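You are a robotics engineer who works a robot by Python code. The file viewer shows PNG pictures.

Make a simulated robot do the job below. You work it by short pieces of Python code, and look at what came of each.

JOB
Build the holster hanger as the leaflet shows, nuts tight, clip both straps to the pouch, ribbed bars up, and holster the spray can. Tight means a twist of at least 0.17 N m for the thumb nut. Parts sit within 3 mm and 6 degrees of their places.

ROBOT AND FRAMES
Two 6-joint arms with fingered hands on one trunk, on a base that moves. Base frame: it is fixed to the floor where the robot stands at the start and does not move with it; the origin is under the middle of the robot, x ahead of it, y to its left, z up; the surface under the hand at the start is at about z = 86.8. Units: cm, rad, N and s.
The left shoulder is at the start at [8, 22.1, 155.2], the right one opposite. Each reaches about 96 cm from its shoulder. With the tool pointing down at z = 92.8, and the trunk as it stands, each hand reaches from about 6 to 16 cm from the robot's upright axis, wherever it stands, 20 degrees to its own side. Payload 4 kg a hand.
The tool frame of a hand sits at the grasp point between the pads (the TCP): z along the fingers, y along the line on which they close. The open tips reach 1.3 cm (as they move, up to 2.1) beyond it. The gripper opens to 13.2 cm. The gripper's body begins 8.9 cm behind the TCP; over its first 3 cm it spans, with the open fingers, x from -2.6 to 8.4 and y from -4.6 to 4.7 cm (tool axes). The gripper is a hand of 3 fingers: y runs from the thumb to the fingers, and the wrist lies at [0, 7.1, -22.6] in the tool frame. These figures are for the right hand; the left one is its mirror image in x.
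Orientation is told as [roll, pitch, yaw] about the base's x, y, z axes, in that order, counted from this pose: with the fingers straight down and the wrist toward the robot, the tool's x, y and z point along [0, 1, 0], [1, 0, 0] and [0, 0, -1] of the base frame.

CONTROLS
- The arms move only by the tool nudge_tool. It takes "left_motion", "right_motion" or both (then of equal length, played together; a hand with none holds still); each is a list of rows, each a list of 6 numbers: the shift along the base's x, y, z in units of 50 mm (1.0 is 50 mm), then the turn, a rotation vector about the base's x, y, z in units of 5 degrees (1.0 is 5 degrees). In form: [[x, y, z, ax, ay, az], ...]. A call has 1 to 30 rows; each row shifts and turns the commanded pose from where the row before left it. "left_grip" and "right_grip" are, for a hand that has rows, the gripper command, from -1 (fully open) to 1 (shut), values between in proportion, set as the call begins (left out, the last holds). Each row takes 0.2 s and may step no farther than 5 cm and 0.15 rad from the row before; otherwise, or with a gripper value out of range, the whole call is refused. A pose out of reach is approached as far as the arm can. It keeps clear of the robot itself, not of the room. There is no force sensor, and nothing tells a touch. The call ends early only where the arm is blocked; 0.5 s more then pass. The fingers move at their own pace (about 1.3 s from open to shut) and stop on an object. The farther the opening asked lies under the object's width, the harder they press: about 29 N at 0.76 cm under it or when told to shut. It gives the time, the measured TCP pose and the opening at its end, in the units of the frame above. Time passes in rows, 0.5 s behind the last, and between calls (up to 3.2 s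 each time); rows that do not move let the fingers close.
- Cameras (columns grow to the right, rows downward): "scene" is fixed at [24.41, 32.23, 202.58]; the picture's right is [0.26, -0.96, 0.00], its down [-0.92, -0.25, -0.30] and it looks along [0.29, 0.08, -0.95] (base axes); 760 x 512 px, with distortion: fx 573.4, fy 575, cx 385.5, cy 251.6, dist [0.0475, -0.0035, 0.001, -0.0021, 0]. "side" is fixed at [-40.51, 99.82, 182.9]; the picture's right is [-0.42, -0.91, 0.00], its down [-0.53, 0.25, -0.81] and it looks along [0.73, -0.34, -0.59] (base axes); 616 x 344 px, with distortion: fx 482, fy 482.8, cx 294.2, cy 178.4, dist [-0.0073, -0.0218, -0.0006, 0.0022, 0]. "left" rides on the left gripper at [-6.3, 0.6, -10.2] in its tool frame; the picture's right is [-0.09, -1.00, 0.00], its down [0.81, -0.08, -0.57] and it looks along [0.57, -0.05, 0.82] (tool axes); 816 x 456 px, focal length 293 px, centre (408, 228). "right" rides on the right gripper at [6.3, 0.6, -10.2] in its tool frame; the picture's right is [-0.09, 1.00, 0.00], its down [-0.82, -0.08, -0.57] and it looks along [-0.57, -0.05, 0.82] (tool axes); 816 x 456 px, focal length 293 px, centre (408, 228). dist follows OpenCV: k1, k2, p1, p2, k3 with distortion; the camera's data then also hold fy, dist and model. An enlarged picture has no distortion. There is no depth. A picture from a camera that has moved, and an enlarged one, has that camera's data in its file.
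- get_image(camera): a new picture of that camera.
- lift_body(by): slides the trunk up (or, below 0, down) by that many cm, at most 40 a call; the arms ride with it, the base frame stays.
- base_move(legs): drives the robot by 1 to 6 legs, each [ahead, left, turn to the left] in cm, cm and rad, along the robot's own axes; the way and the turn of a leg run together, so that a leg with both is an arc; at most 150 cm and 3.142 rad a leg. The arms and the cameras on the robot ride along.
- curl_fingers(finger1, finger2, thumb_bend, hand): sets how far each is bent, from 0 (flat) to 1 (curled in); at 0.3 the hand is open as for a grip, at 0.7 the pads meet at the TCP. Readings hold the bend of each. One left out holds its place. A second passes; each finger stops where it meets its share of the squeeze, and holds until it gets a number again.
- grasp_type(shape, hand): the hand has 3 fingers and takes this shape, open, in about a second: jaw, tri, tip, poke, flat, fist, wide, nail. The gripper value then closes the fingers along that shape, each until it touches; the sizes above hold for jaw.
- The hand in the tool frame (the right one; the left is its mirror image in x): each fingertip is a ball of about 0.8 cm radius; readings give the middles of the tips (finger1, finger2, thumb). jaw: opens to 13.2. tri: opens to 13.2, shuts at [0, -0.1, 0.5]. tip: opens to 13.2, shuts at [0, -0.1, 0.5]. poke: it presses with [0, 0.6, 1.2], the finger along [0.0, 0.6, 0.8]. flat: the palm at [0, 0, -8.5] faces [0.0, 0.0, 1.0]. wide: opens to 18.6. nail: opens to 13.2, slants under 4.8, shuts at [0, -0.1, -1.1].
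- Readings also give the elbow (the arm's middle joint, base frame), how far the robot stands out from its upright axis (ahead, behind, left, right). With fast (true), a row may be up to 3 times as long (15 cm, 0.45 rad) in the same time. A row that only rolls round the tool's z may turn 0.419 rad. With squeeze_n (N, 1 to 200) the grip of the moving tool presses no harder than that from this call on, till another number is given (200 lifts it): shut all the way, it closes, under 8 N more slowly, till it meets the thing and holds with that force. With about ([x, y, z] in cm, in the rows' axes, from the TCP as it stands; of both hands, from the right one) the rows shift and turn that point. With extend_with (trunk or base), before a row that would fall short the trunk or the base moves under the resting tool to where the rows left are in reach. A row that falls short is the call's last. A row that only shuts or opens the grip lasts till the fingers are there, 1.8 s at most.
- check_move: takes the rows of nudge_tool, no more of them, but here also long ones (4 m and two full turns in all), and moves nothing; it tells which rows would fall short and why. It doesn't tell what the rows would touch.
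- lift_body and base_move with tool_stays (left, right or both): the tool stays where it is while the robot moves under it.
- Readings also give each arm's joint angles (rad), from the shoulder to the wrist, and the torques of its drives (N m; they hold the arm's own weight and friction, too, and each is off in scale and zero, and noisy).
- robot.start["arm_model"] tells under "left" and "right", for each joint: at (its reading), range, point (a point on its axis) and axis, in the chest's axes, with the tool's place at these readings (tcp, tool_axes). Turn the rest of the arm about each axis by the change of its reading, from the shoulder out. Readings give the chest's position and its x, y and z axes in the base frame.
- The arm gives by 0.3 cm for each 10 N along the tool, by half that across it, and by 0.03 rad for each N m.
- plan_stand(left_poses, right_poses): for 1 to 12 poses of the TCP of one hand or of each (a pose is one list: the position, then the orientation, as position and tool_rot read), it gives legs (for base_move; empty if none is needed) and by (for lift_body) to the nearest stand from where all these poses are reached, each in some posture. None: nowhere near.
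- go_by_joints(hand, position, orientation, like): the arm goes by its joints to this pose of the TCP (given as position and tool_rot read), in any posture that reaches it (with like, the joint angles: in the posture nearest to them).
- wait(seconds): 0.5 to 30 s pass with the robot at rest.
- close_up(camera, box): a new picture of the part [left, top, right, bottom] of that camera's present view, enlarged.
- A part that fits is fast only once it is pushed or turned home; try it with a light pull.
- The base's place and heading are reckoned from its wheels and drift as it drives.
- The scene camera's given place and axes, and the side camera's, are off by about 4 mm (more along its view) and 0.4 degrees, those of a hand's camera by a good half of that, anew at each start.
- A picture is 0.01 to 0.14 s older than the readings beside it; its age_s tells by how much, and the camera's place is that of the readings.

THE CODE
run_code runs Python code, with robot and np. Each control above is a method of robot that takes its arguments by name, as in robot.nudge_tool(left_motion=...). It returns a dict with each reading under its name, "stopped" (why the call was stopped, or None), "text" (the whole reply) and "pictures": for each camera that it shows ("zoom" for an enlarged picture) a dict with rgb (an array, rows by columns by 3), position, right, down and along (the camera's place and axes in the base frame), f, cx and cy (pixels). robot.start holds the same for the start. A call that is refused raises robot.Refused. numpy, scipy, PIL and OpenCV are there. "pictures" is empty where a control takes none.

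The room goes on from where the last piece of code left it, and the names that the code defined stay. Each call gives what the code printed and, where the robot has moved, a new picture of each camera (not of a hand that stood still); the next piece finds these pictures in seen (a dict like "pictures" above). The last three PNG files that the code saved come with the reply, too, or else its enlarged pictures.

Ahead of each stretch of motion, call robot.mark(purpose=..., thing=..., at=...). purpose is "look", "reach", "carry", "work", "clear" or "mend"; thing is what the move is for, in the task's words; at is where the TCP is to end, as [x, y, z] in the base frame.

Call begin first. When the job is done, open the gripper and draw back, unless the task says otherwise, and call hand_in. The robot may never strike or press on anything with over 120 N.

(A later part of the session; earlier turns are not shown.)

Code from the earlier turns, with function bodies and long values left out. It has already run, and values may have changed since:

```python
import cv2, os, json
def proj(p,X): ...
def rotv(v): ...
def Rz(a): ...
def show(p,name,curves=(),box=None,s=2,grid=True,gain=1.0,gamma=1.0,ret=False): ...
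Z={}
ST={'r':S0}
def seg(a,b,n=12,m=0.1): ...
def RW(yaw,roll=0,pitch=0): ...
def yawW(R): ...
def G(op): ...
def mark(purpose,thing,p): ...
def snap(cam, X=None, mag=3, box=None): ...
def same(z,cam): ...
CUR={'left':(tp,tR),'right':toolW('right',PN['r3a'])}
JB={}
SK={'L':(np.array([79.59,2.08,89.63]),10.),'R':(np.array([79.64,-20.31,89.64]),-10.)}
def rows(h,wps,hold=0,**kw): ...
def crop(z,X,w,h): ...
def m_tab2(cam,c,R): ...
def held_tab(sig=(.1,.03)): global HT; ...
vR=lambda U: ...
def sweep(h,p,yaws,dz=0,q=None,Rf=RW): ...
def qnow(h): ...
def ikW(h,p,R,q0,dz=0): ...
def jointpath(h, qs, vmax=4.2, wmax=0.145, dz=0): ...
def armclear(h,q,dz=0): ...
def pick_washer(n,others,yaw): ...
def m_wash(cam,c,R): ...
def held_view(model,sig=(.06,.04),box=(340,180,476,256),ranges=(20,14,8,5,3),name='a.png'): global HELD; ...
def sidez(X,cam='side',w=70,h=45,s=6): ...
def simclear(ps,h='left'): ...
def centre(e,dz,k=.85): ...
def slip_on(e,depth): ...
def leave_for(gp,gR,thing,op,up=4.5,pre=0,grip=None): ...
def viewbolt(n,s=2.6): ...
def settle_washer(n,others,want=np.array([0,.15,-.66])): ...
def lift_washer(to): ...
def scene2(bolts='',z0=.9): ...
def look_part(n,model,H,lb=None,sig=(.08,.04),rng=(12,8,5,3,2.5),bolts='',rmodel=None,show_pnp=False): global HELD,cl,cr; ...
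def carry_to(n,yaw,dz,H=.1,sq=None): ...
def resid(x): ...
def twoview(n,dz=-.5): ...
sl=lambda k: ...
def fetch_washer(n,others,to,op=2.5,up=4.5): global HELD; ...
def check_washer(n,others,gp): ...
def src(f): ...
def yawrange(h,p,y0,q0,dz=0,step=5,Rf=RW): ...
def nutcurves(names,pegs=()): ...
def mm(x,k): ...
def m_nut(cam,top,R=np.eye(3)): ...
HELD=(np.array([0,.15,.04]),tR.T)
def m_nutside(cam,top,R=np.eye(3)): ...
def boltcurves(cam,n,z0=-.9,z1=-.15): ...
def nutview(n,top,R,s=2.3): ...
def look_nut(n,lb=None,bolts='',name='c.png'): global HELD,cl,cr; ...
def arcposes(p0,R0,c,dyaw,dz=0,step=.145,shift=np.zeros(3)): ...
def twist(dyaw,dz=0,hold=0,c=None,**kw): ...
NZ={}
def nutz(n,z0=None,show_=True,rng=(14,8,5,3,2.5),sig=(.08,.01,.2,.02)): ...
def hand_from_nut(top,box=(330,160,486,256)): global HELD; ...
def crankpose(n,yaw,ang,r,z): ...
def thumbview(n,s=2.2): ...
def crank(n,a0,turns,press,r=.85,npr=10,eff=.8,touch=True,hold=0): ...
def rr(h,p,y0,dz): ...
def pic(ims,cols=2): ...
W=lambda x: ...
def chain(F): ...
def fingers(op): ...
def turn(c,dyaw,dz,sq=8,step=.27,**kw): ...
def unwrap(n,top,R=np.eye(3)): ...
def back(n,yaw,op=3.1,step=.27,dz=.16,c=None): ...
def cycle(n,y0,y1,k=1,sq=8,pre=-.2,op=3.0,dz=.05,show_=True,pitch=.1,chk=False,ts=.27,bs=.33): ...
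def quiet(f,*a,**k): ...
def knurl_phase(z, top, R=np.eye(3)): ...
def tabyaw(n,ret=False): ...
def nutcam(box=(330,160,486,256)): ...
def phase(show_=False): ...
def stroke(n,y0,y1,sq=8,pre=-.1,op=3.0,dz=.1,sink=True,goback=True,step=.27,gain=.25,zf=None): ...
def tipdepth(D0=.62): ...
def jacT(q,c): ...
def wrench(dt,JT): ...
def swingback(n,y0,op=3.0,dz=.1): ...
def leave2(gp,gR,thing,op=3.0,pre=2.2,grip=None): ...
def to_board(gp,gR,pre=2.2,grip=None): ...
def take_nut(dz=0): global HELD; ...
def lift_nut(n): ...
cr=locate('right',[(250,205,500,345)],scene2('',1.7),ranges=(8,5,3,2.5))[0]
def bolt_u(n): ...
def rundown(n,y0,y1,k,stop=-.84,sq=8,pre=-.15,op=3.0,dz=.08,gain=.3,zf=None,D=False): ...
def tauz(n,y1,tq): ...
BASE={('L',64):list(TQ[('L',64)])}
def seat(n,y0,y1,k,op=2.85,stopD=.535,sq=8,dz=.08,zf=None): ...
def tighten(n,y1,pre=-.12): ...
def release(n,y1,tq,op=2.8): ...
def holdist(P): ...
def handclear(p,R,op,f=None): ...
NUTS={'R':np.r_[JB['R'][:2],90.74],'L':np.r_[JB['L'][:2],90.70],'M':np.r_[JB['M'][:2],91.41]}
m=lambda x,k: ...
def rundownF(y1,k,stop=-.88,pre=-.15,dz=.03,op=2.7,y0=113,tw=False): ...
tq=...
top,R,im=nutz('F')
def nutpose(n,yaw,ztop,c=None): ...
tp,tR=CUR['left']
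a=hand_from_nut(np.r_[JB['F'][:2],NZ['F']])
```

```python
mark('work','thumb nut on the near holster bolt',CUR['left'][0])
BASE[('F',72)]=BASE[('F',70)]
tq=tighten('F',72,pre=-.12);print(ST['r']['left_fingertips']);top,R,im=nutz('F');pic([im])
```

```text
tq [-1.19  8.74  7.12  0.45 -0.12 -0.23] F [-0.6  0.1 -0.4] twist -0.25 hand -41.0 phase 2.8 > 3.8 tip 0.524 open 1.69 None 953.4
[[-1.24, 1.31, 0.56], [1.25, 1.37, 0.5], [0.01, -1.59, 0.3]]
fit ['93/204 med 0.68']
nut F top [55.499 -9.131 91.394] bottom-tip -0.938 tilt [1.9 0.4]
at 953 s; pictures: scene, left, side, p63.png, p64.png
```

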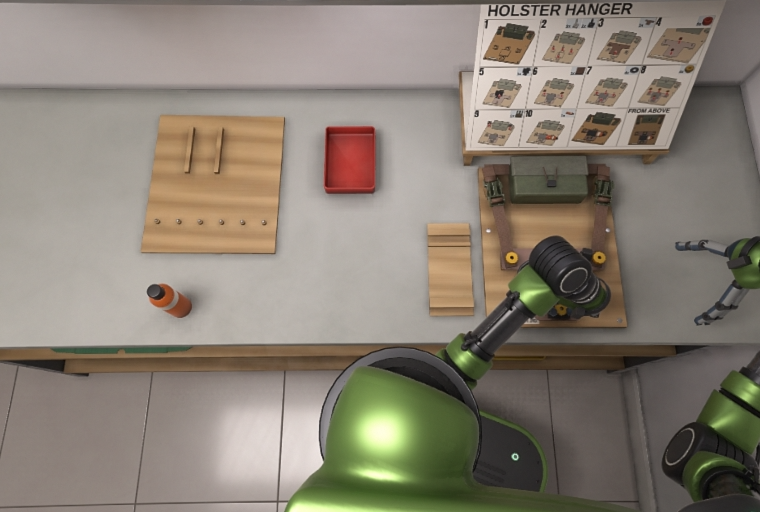

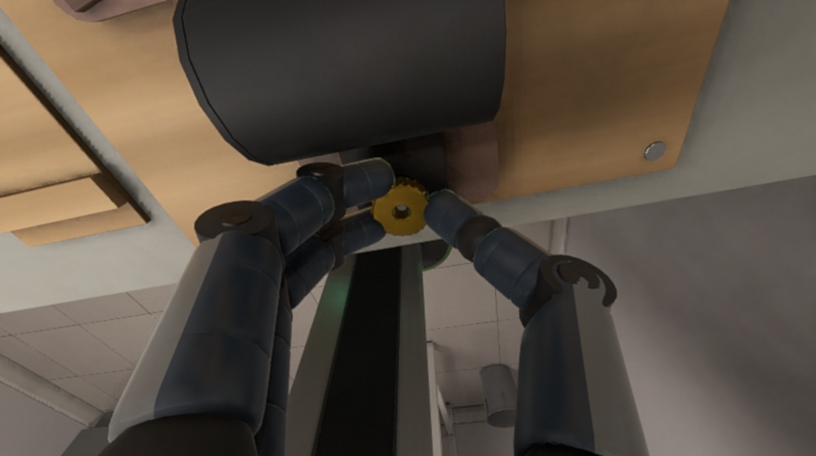

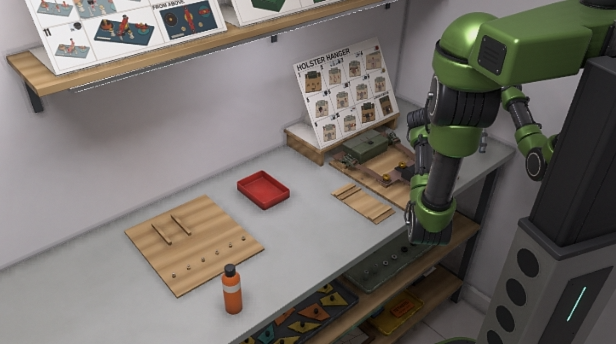

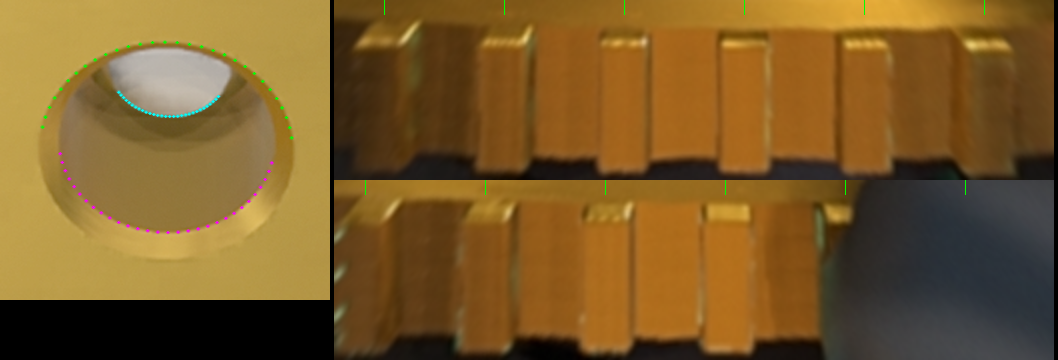

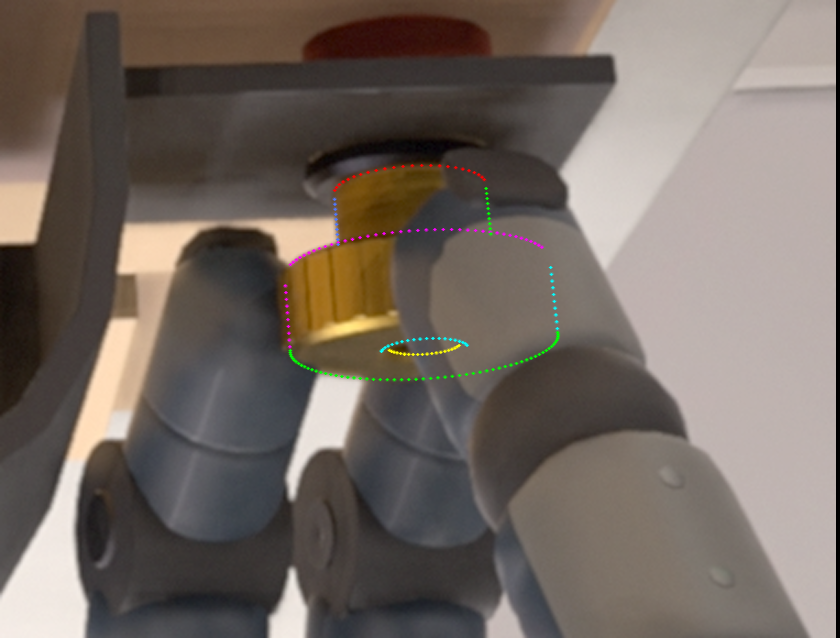

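```python
mark('clear','thumb nut on the near holster bolt',CUR['left'][0]+[0,0,4])
release('F',72,tq,op=2.7);print(ST['r']['left_fingertips'])
NUTS['F']=np.r_[JB['F'][:2],91.41]
a=robot.close_up(camera='scene',box=[470,160,520,230])['pictures']['zoom']['rgb'];b=robot.close_up(camera='scene',box=[578,160,628,230])['pictures']['zoom']['rgb']
print(a.shape)
pic([cv2.resize((255*(i/255.)**.65).astype(np.uint8),None,fx=1.8,fy=1.8,interpolation=cv2.INTER_CUBIC) for i in(a,b)])
pic([show(Z[k],None,[],s=1.2,gamma=.6,grid=False) for k in('l_sockL','l_plugs','r_sR','r_all')])
```

```text
twist released [-0.9   0.86 -1.54  0.01 -0.01 -0.3 ]
[[-1.16, 2.12, 0.53], [1.23, 2.09, 0.53], [-0.11, -2.18, 0.33]]
(511, 760, 3)
at 955 s; pictures: scene, left, side, p65.png, p66.png
```

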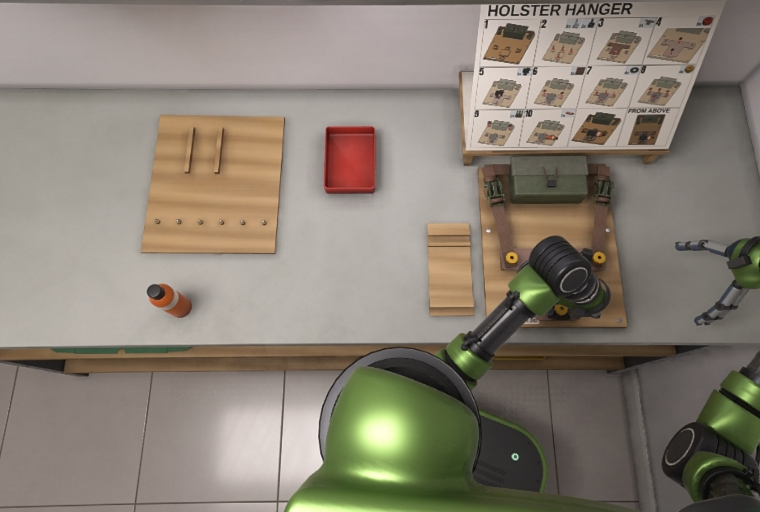

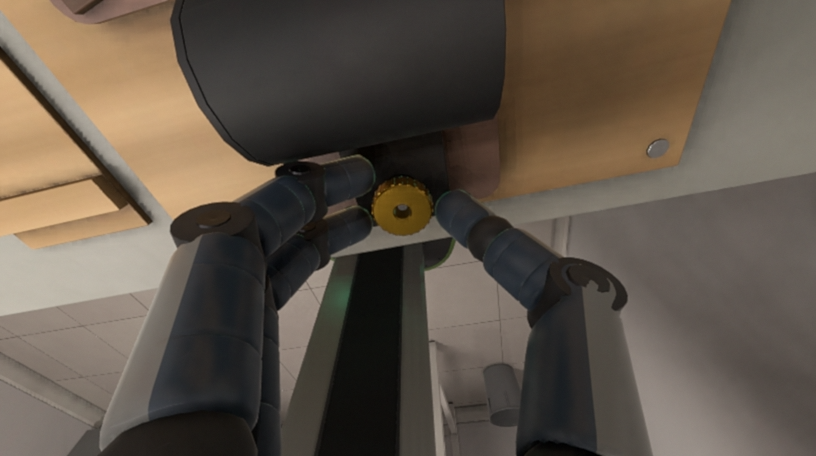

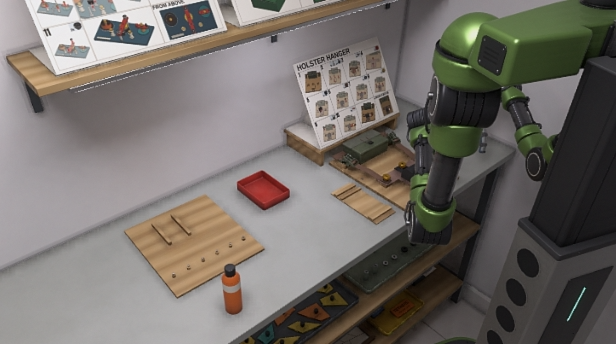

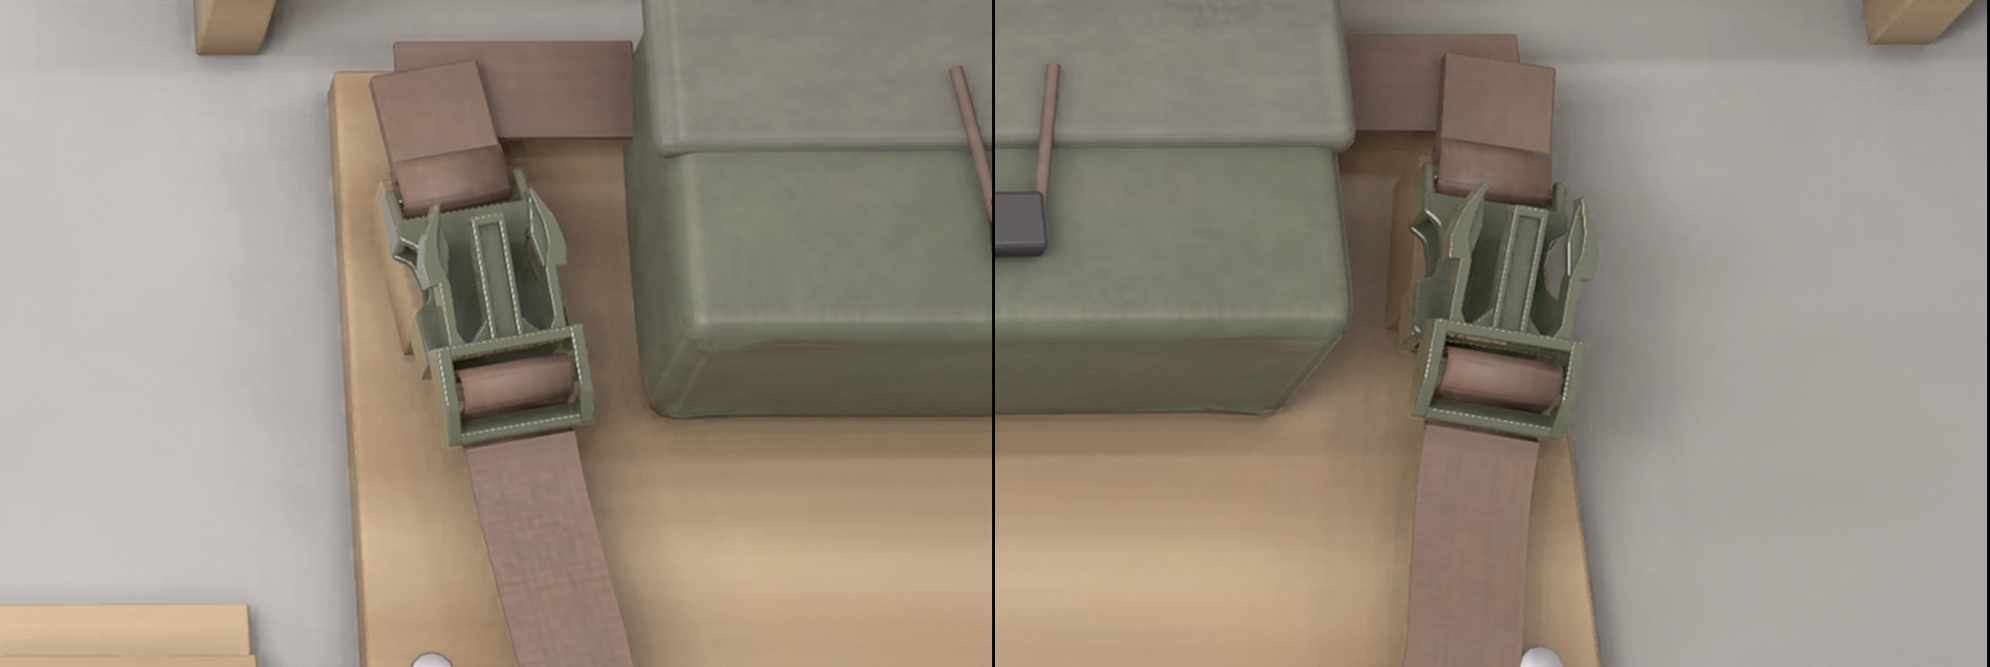

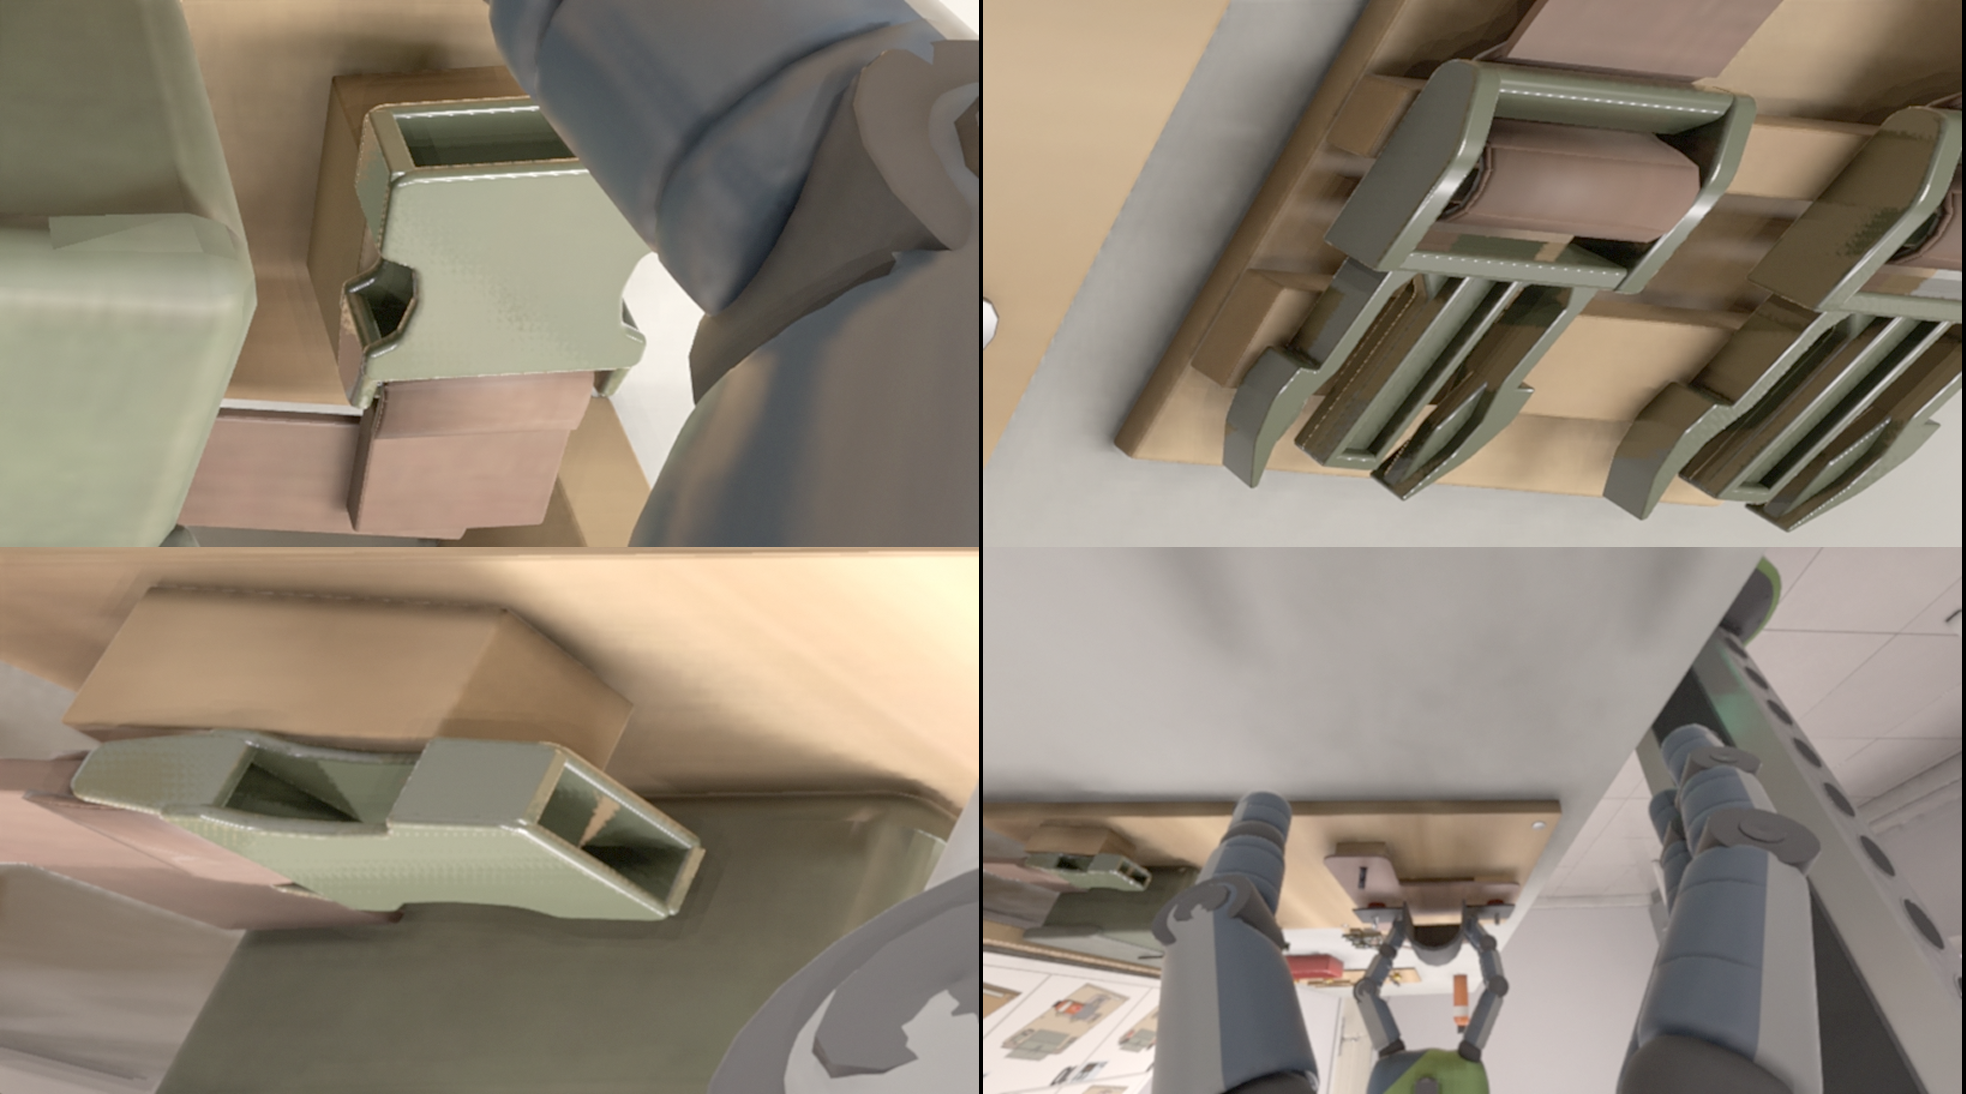

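```python
def socketR(n): return Rz(np.radians(SK[n][1]))
def box_edges(c,R,x0,x1,y0,y1,z0,z1,n=12):
    P=lambda a,b,h:c+R@[a,b,h];cs=[]
    for h in(z0,z1):
        cs+=[seg(P(x0,y0,h),P(x1,y0,h),n,0),seg(P(x0,y1,h),P(x1,y1,h),n,0),seg(P(x0,y0,h),P(x0,y1,h),n,0),seg(P(x1,y0,h),P(x1,y1,h),n,0)]
    return cs
def plugpose(n,d,z,pitch,lat=0,yaw=0):
    R=Rz(np.radians(SK[n][1]+yaw))@rotv(np.array([0,-np.radians(pitch),0]));return SK[n][0]+socketR(n)@[d,lat,z],R
sL=snap('scene',SK['L'][0]+[.3,-1,0],6);sR=snap('scene',SK['R'][0]+[.3,1,0],6)
def cvs(n):
    c,R=plugpose(n,.15,1.0,19)
    return box_edges(SK[n][0],socketR(n),0,3.4,-1.62,1.62,-.52,.52)[4:]+box_edges(c,R,-2.2,0,-1.65,1.65,-.52,.52)[4:]+[seg(np.array([79,-1,z]),np.array([79,-17.2,z]),40,0) for z in(87.2,92.4)]+[seg(np.array([79,v,z]),np.array([85,v,z]),20,0) for z in(87.2,92.4) for v in(-1,-17.2)]
pic([show(sL,None,cvs('L'),s=2.6,box=crop(sL,SK['L'][0]+[.3,-1,0],190,170),gamma=.6,grid=False),show(sR,None,cvs('R'),s=2.6,box=crop(sR,SK['R'][0]+[.3,1,0],190,170),gamma=.6,grid=False)])
d=same(snap('right',SK['L'][0]+[-1,0,.6],6),cr);e=snap('side',SK['L'][0],6)
pic([show(d,None,cvs('L'),s=2.4,box=crop(d,SK['L'][0]+[-1,0,.6],200,150),gamma=.55,grid=False),show(e,None,cvs('L'),s=4,box=crop(e,SK['L'][0],120,90),gamma=.55,grid=False)])
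```

```text
at 955 s; pictures: p67.png, p68.png
```

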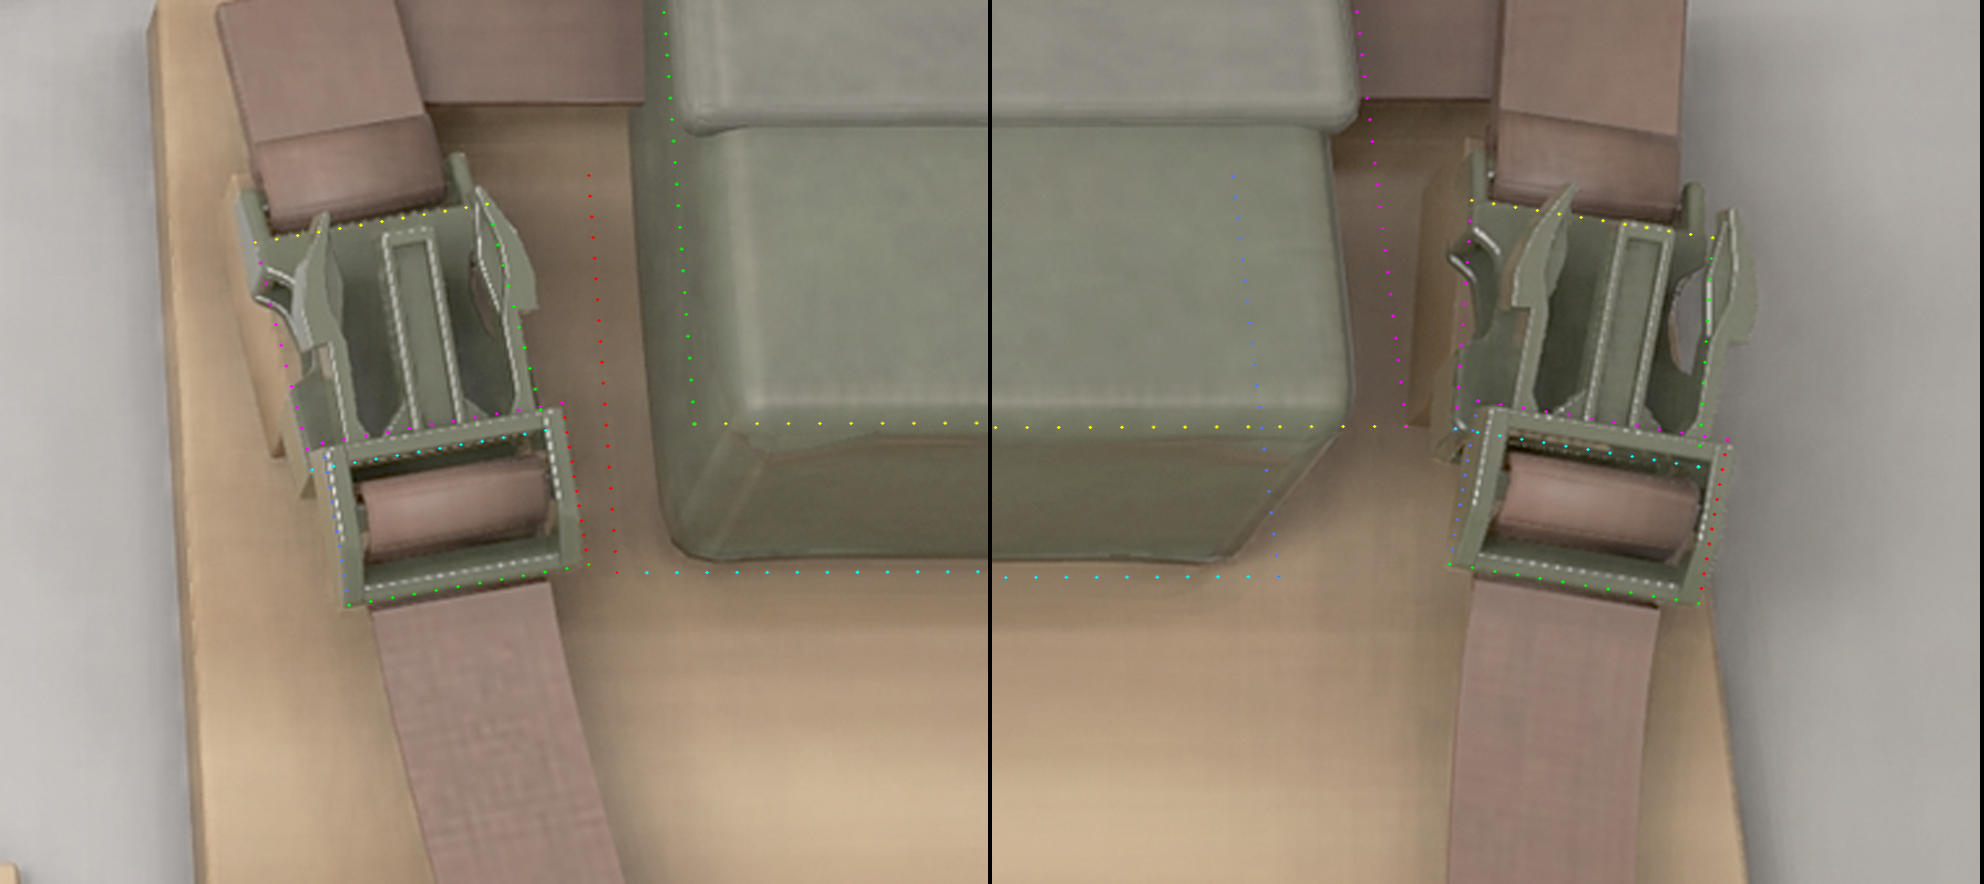

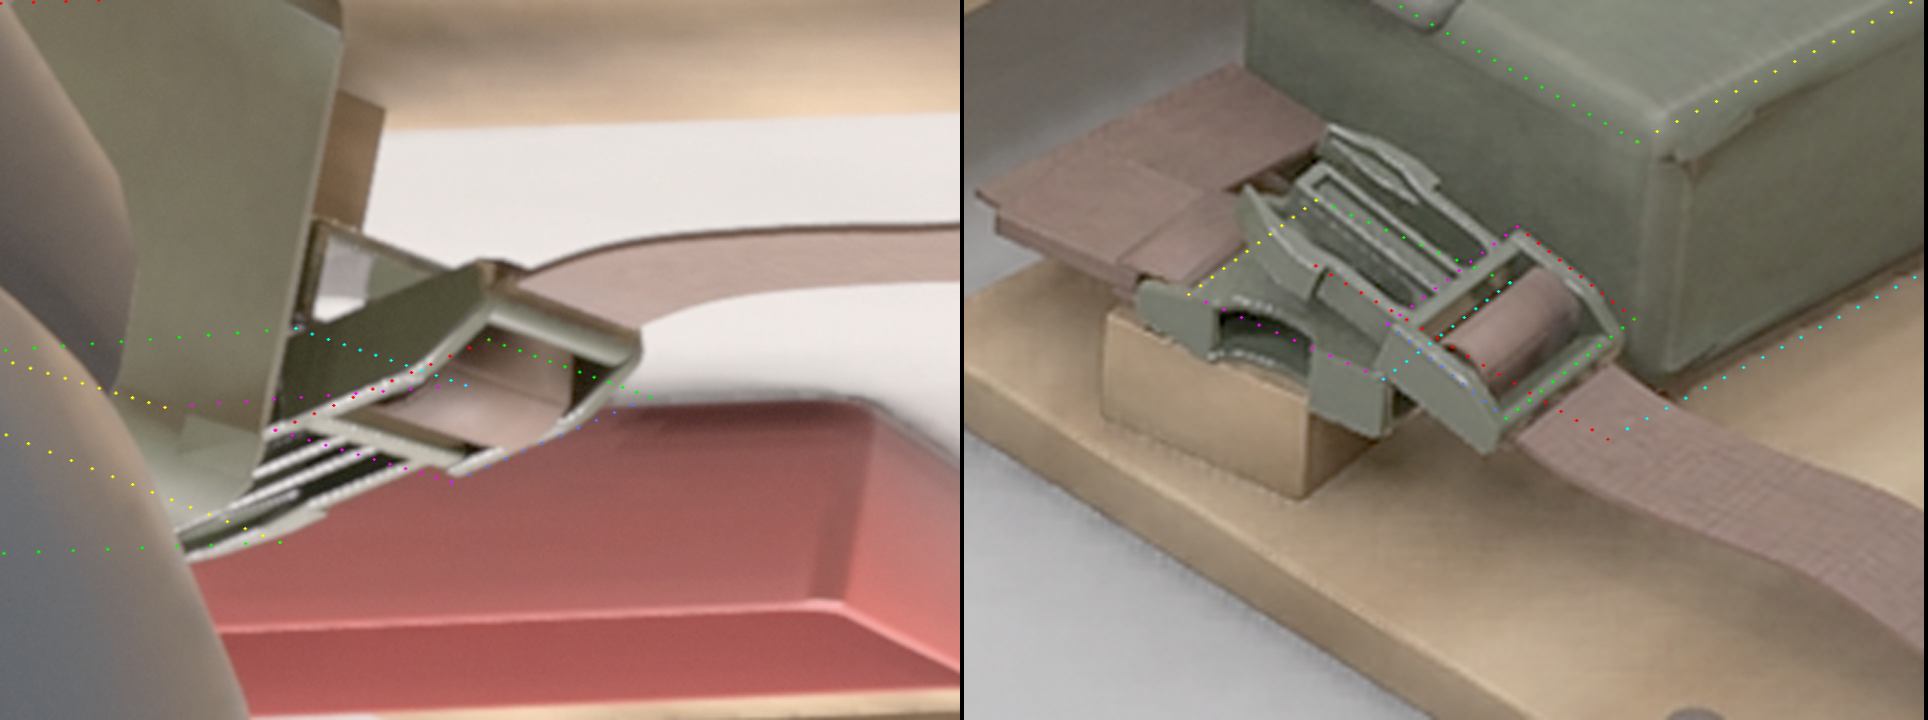

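```python
print(CUR['left'][0],yawW(CUR['left'][1]),CUR['right'][0])
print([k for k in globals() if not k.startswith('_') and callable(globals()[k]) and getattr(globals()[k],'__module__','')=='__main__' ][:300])
import inspect
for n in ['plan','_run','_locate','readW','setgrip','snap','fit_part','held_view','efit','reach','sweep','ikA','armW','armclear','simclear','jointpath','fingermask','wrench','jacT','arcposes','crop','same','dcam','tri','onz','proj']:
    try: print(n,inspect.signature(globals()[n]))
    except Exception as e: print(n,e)
ims=[robot.get_image(camera=c)['pictures'][c]['rgb'] for c in ['scene','side','left','right']]
pic(ims,2)
```

```text
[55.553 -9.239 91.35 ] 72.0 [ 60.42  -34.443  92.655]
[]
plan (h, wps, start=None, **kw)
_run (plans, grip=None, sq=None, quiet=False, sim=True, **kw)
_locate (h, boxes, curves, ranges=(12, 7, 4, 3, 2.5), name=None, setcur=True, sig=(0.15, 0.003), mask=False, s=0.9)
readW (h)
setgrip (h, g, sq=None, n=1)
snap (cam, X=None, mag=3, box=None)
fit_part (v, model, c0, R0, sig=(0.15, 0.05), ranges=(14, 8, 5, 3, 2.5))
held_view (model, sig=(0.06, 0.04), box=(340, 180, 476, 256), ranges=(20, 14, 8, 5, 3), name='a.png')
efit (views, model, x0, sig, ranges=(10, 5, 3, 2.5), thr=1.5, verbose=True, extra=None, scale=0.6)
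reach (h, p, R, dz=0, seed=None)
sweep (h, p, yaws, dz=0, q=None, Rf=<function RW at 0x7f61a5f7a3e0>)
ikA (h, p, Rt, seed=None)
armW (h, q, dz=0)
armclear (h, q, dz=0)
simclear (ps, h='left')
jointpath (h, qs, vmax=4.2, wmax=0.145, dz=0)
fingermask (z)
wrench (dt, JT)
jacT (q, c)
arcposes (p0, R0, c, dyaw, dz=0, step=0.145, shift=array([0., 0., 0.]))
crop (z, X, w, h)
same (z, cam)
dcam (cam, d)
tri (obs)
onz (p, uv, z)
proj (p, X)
at 955 s; pictures: p69.png
```

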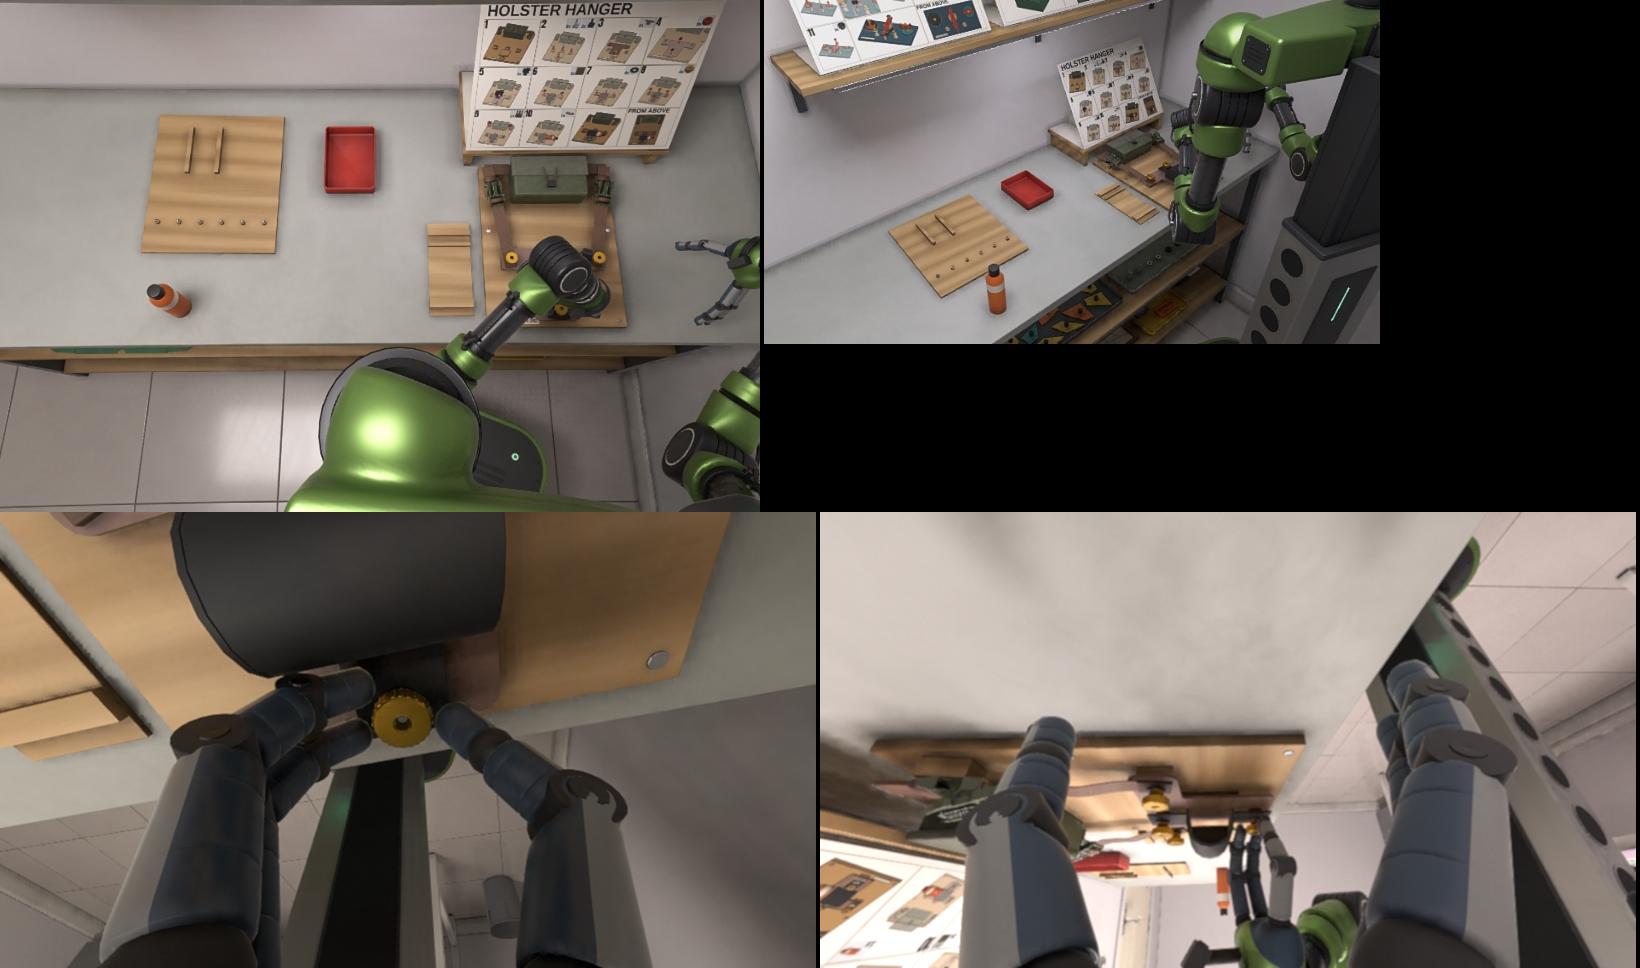

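```python
zl=snap('scene',np.array([79,2,90]),6);zr=snap('scene',np.array([79,-20.3,90]),6)
z9=snap('scene',box=[470,105,560,155]);z10=snap('scene',box=[570,105,680,155])
pic([zl['rgb'],zr['rgb'],z9['rgb'],z10['rgb']],2)
print(zl['rgb'].shape)
```

```text
(511, 760, 3)
at 955 s; pictures: p70.png
```

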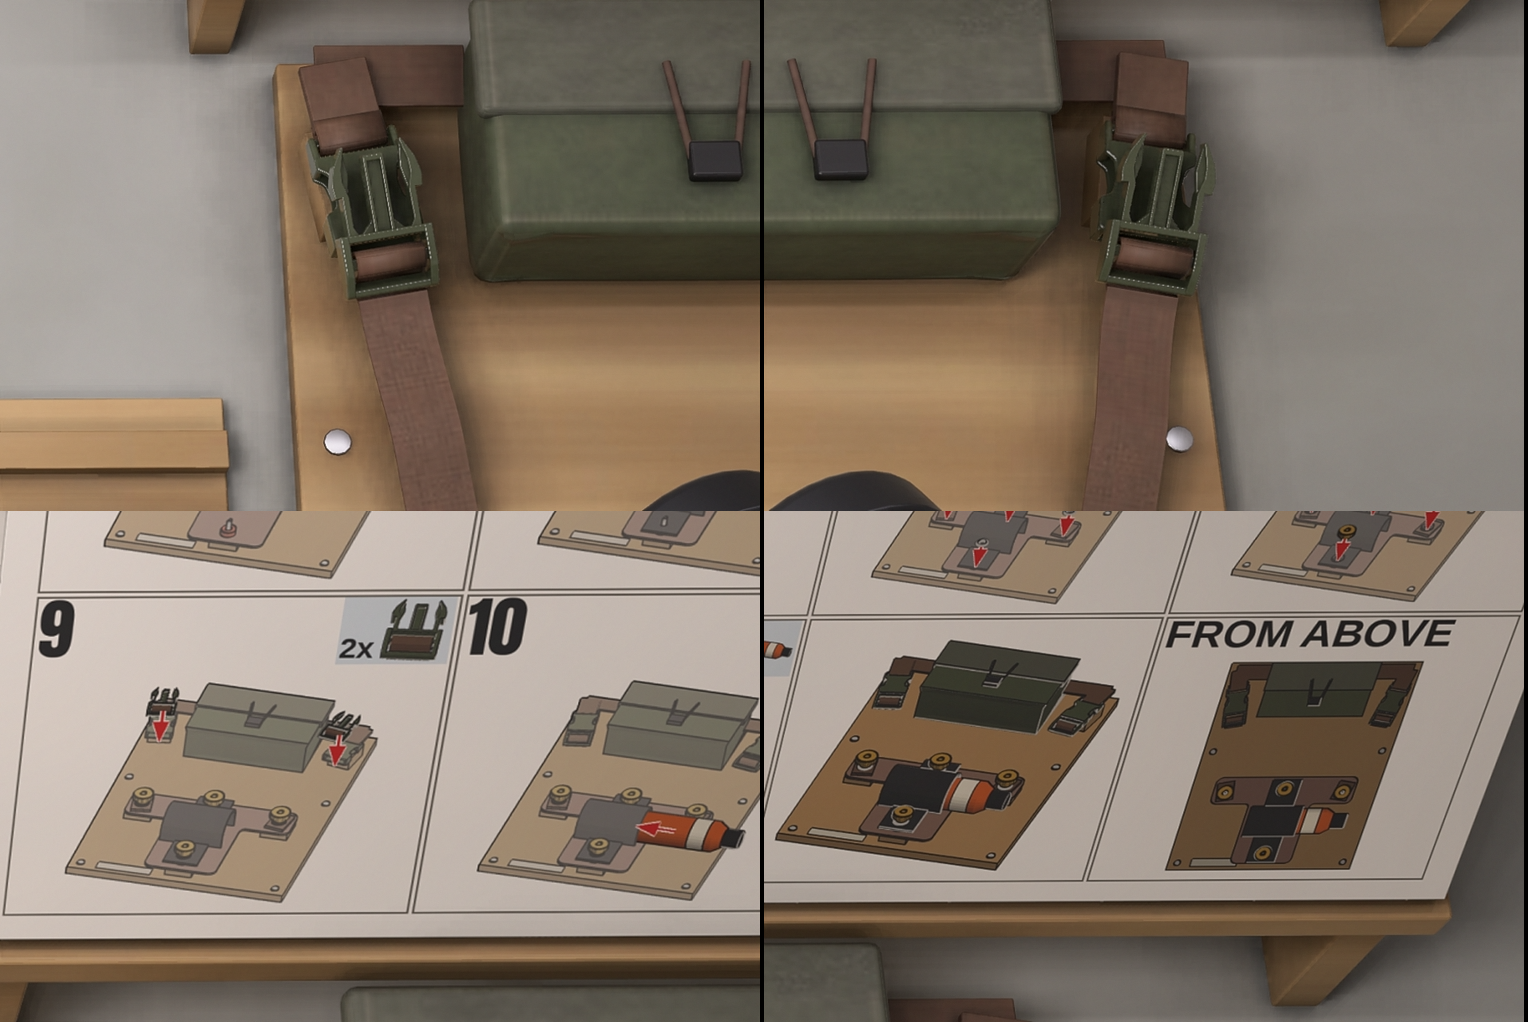

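```python
def up(z,X,w,h,s=4,g=1.6):
    c=proj(z,np.array([X]))[0].astype(int);im=z['rgb'][max(0,c[1]-h):c[1]+h,max(0,c[0]-w):c[0]+w].astype(float)
    im=255*(im/255)**(1/g)
    return cv2.resize(im.astype(np.uint8),None,fx=s,fy=s,interpolation=cv2.INTER_CUBIC)
def avg(cam,X=None,mag=6,box=None,n=4):
    zs=[snap(cam,X,mag,box) for _ in range(n)];z=dict(zs[0]);z['rgb']=np.mean([k['rgb'] for k in zs],0).astype(np.uint8);return z
zl=avg('scene',np.array([79,2,90]));zr=avg('scene',np.array([79,-20.3,90]))
zi=avg('scene',box=[480,85,606,170])
ic=zi['rgb'][110:230,230:400]
pic([up(zl,[79.5,2,90.3],90,110),up(zr,[79.5,-20.3,90.3],90,110),cv2.resize((255*(ic/255.)**.6).astype(np.uint8),None,fx=4,fy=4,interpolation=cv2.INTER_CUBIC)],3)
```

```text
Traceback (most recent call last):
  File "code276", line 11, in <module>
    pic([up(zl,[79.5,2,90.3],90,110),up(zr,[79.5,-20.3,90.3],90,110),cv2.resize((255*(ic/255.)**.6).astype(np.uint8),None,fx=4,fy=4,interpolation=cv2.INTER_CUBIC)],3)
         ~~^^^^^^^^^^^^^^^^^^^^^^^^^
  File "code276", line 3, in up
    c=proj(z,np.array([X]))[0].astype(int);im=z['rgb'][max(0,c[1]-h):c[1]+h,max(0,c[0]-w):c[0]+w].astype(float)
                                                             ~^^^
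IndexError: invalid index to scalar variable.
at 955 s; pictures: 1768_zoom.png, 1769_zoom.png, 1770_zoom.png
```

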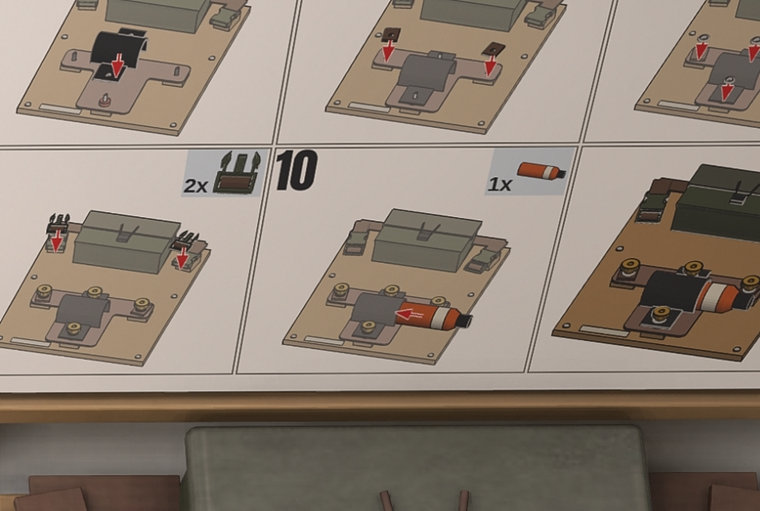

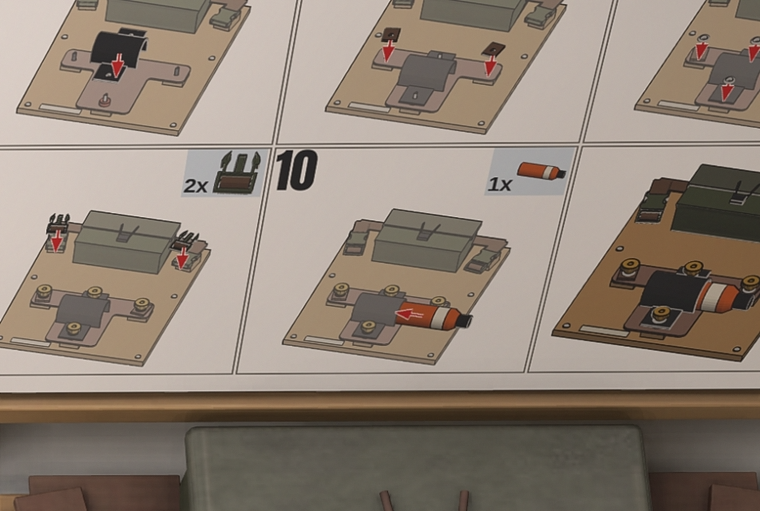

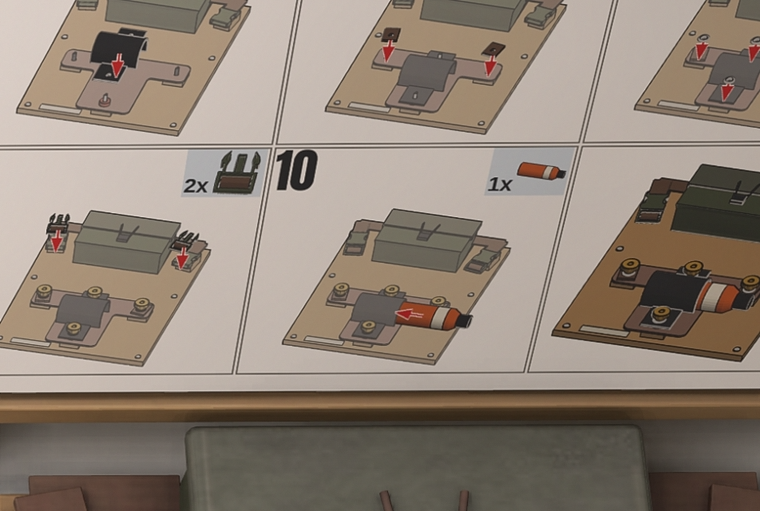

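```python
def up(z,X,w,h,s=4,g=1.6):
    c=np.ravel(proj(z,np.array(X,float))).astype(int);im=z['rgb'][max(0,c[1]-h):c[1]+h,max(0,c[0]-w):c[0]+w].astype(float)
    im=255*(im/255)**(1/g)
    return cv2.resize(im.astype(np.uint8),None,fx=s,fy=s,interpolation=cv2.INTER_CUBIC)
ic=zi['rgb'][140:205,200:275]
pic([up(zl,[79.5,2,90.3],85,110),up(zr,[79.5,-20.3,90.3],85,110),cv2.resize((255*(ic/255.)**.6).astype(np.uint8),None,fx=8,fy=8,interpolation=cv2.INTER_CUBIC)],3)
```

```text
at 955 s; pictures: p71.png
```

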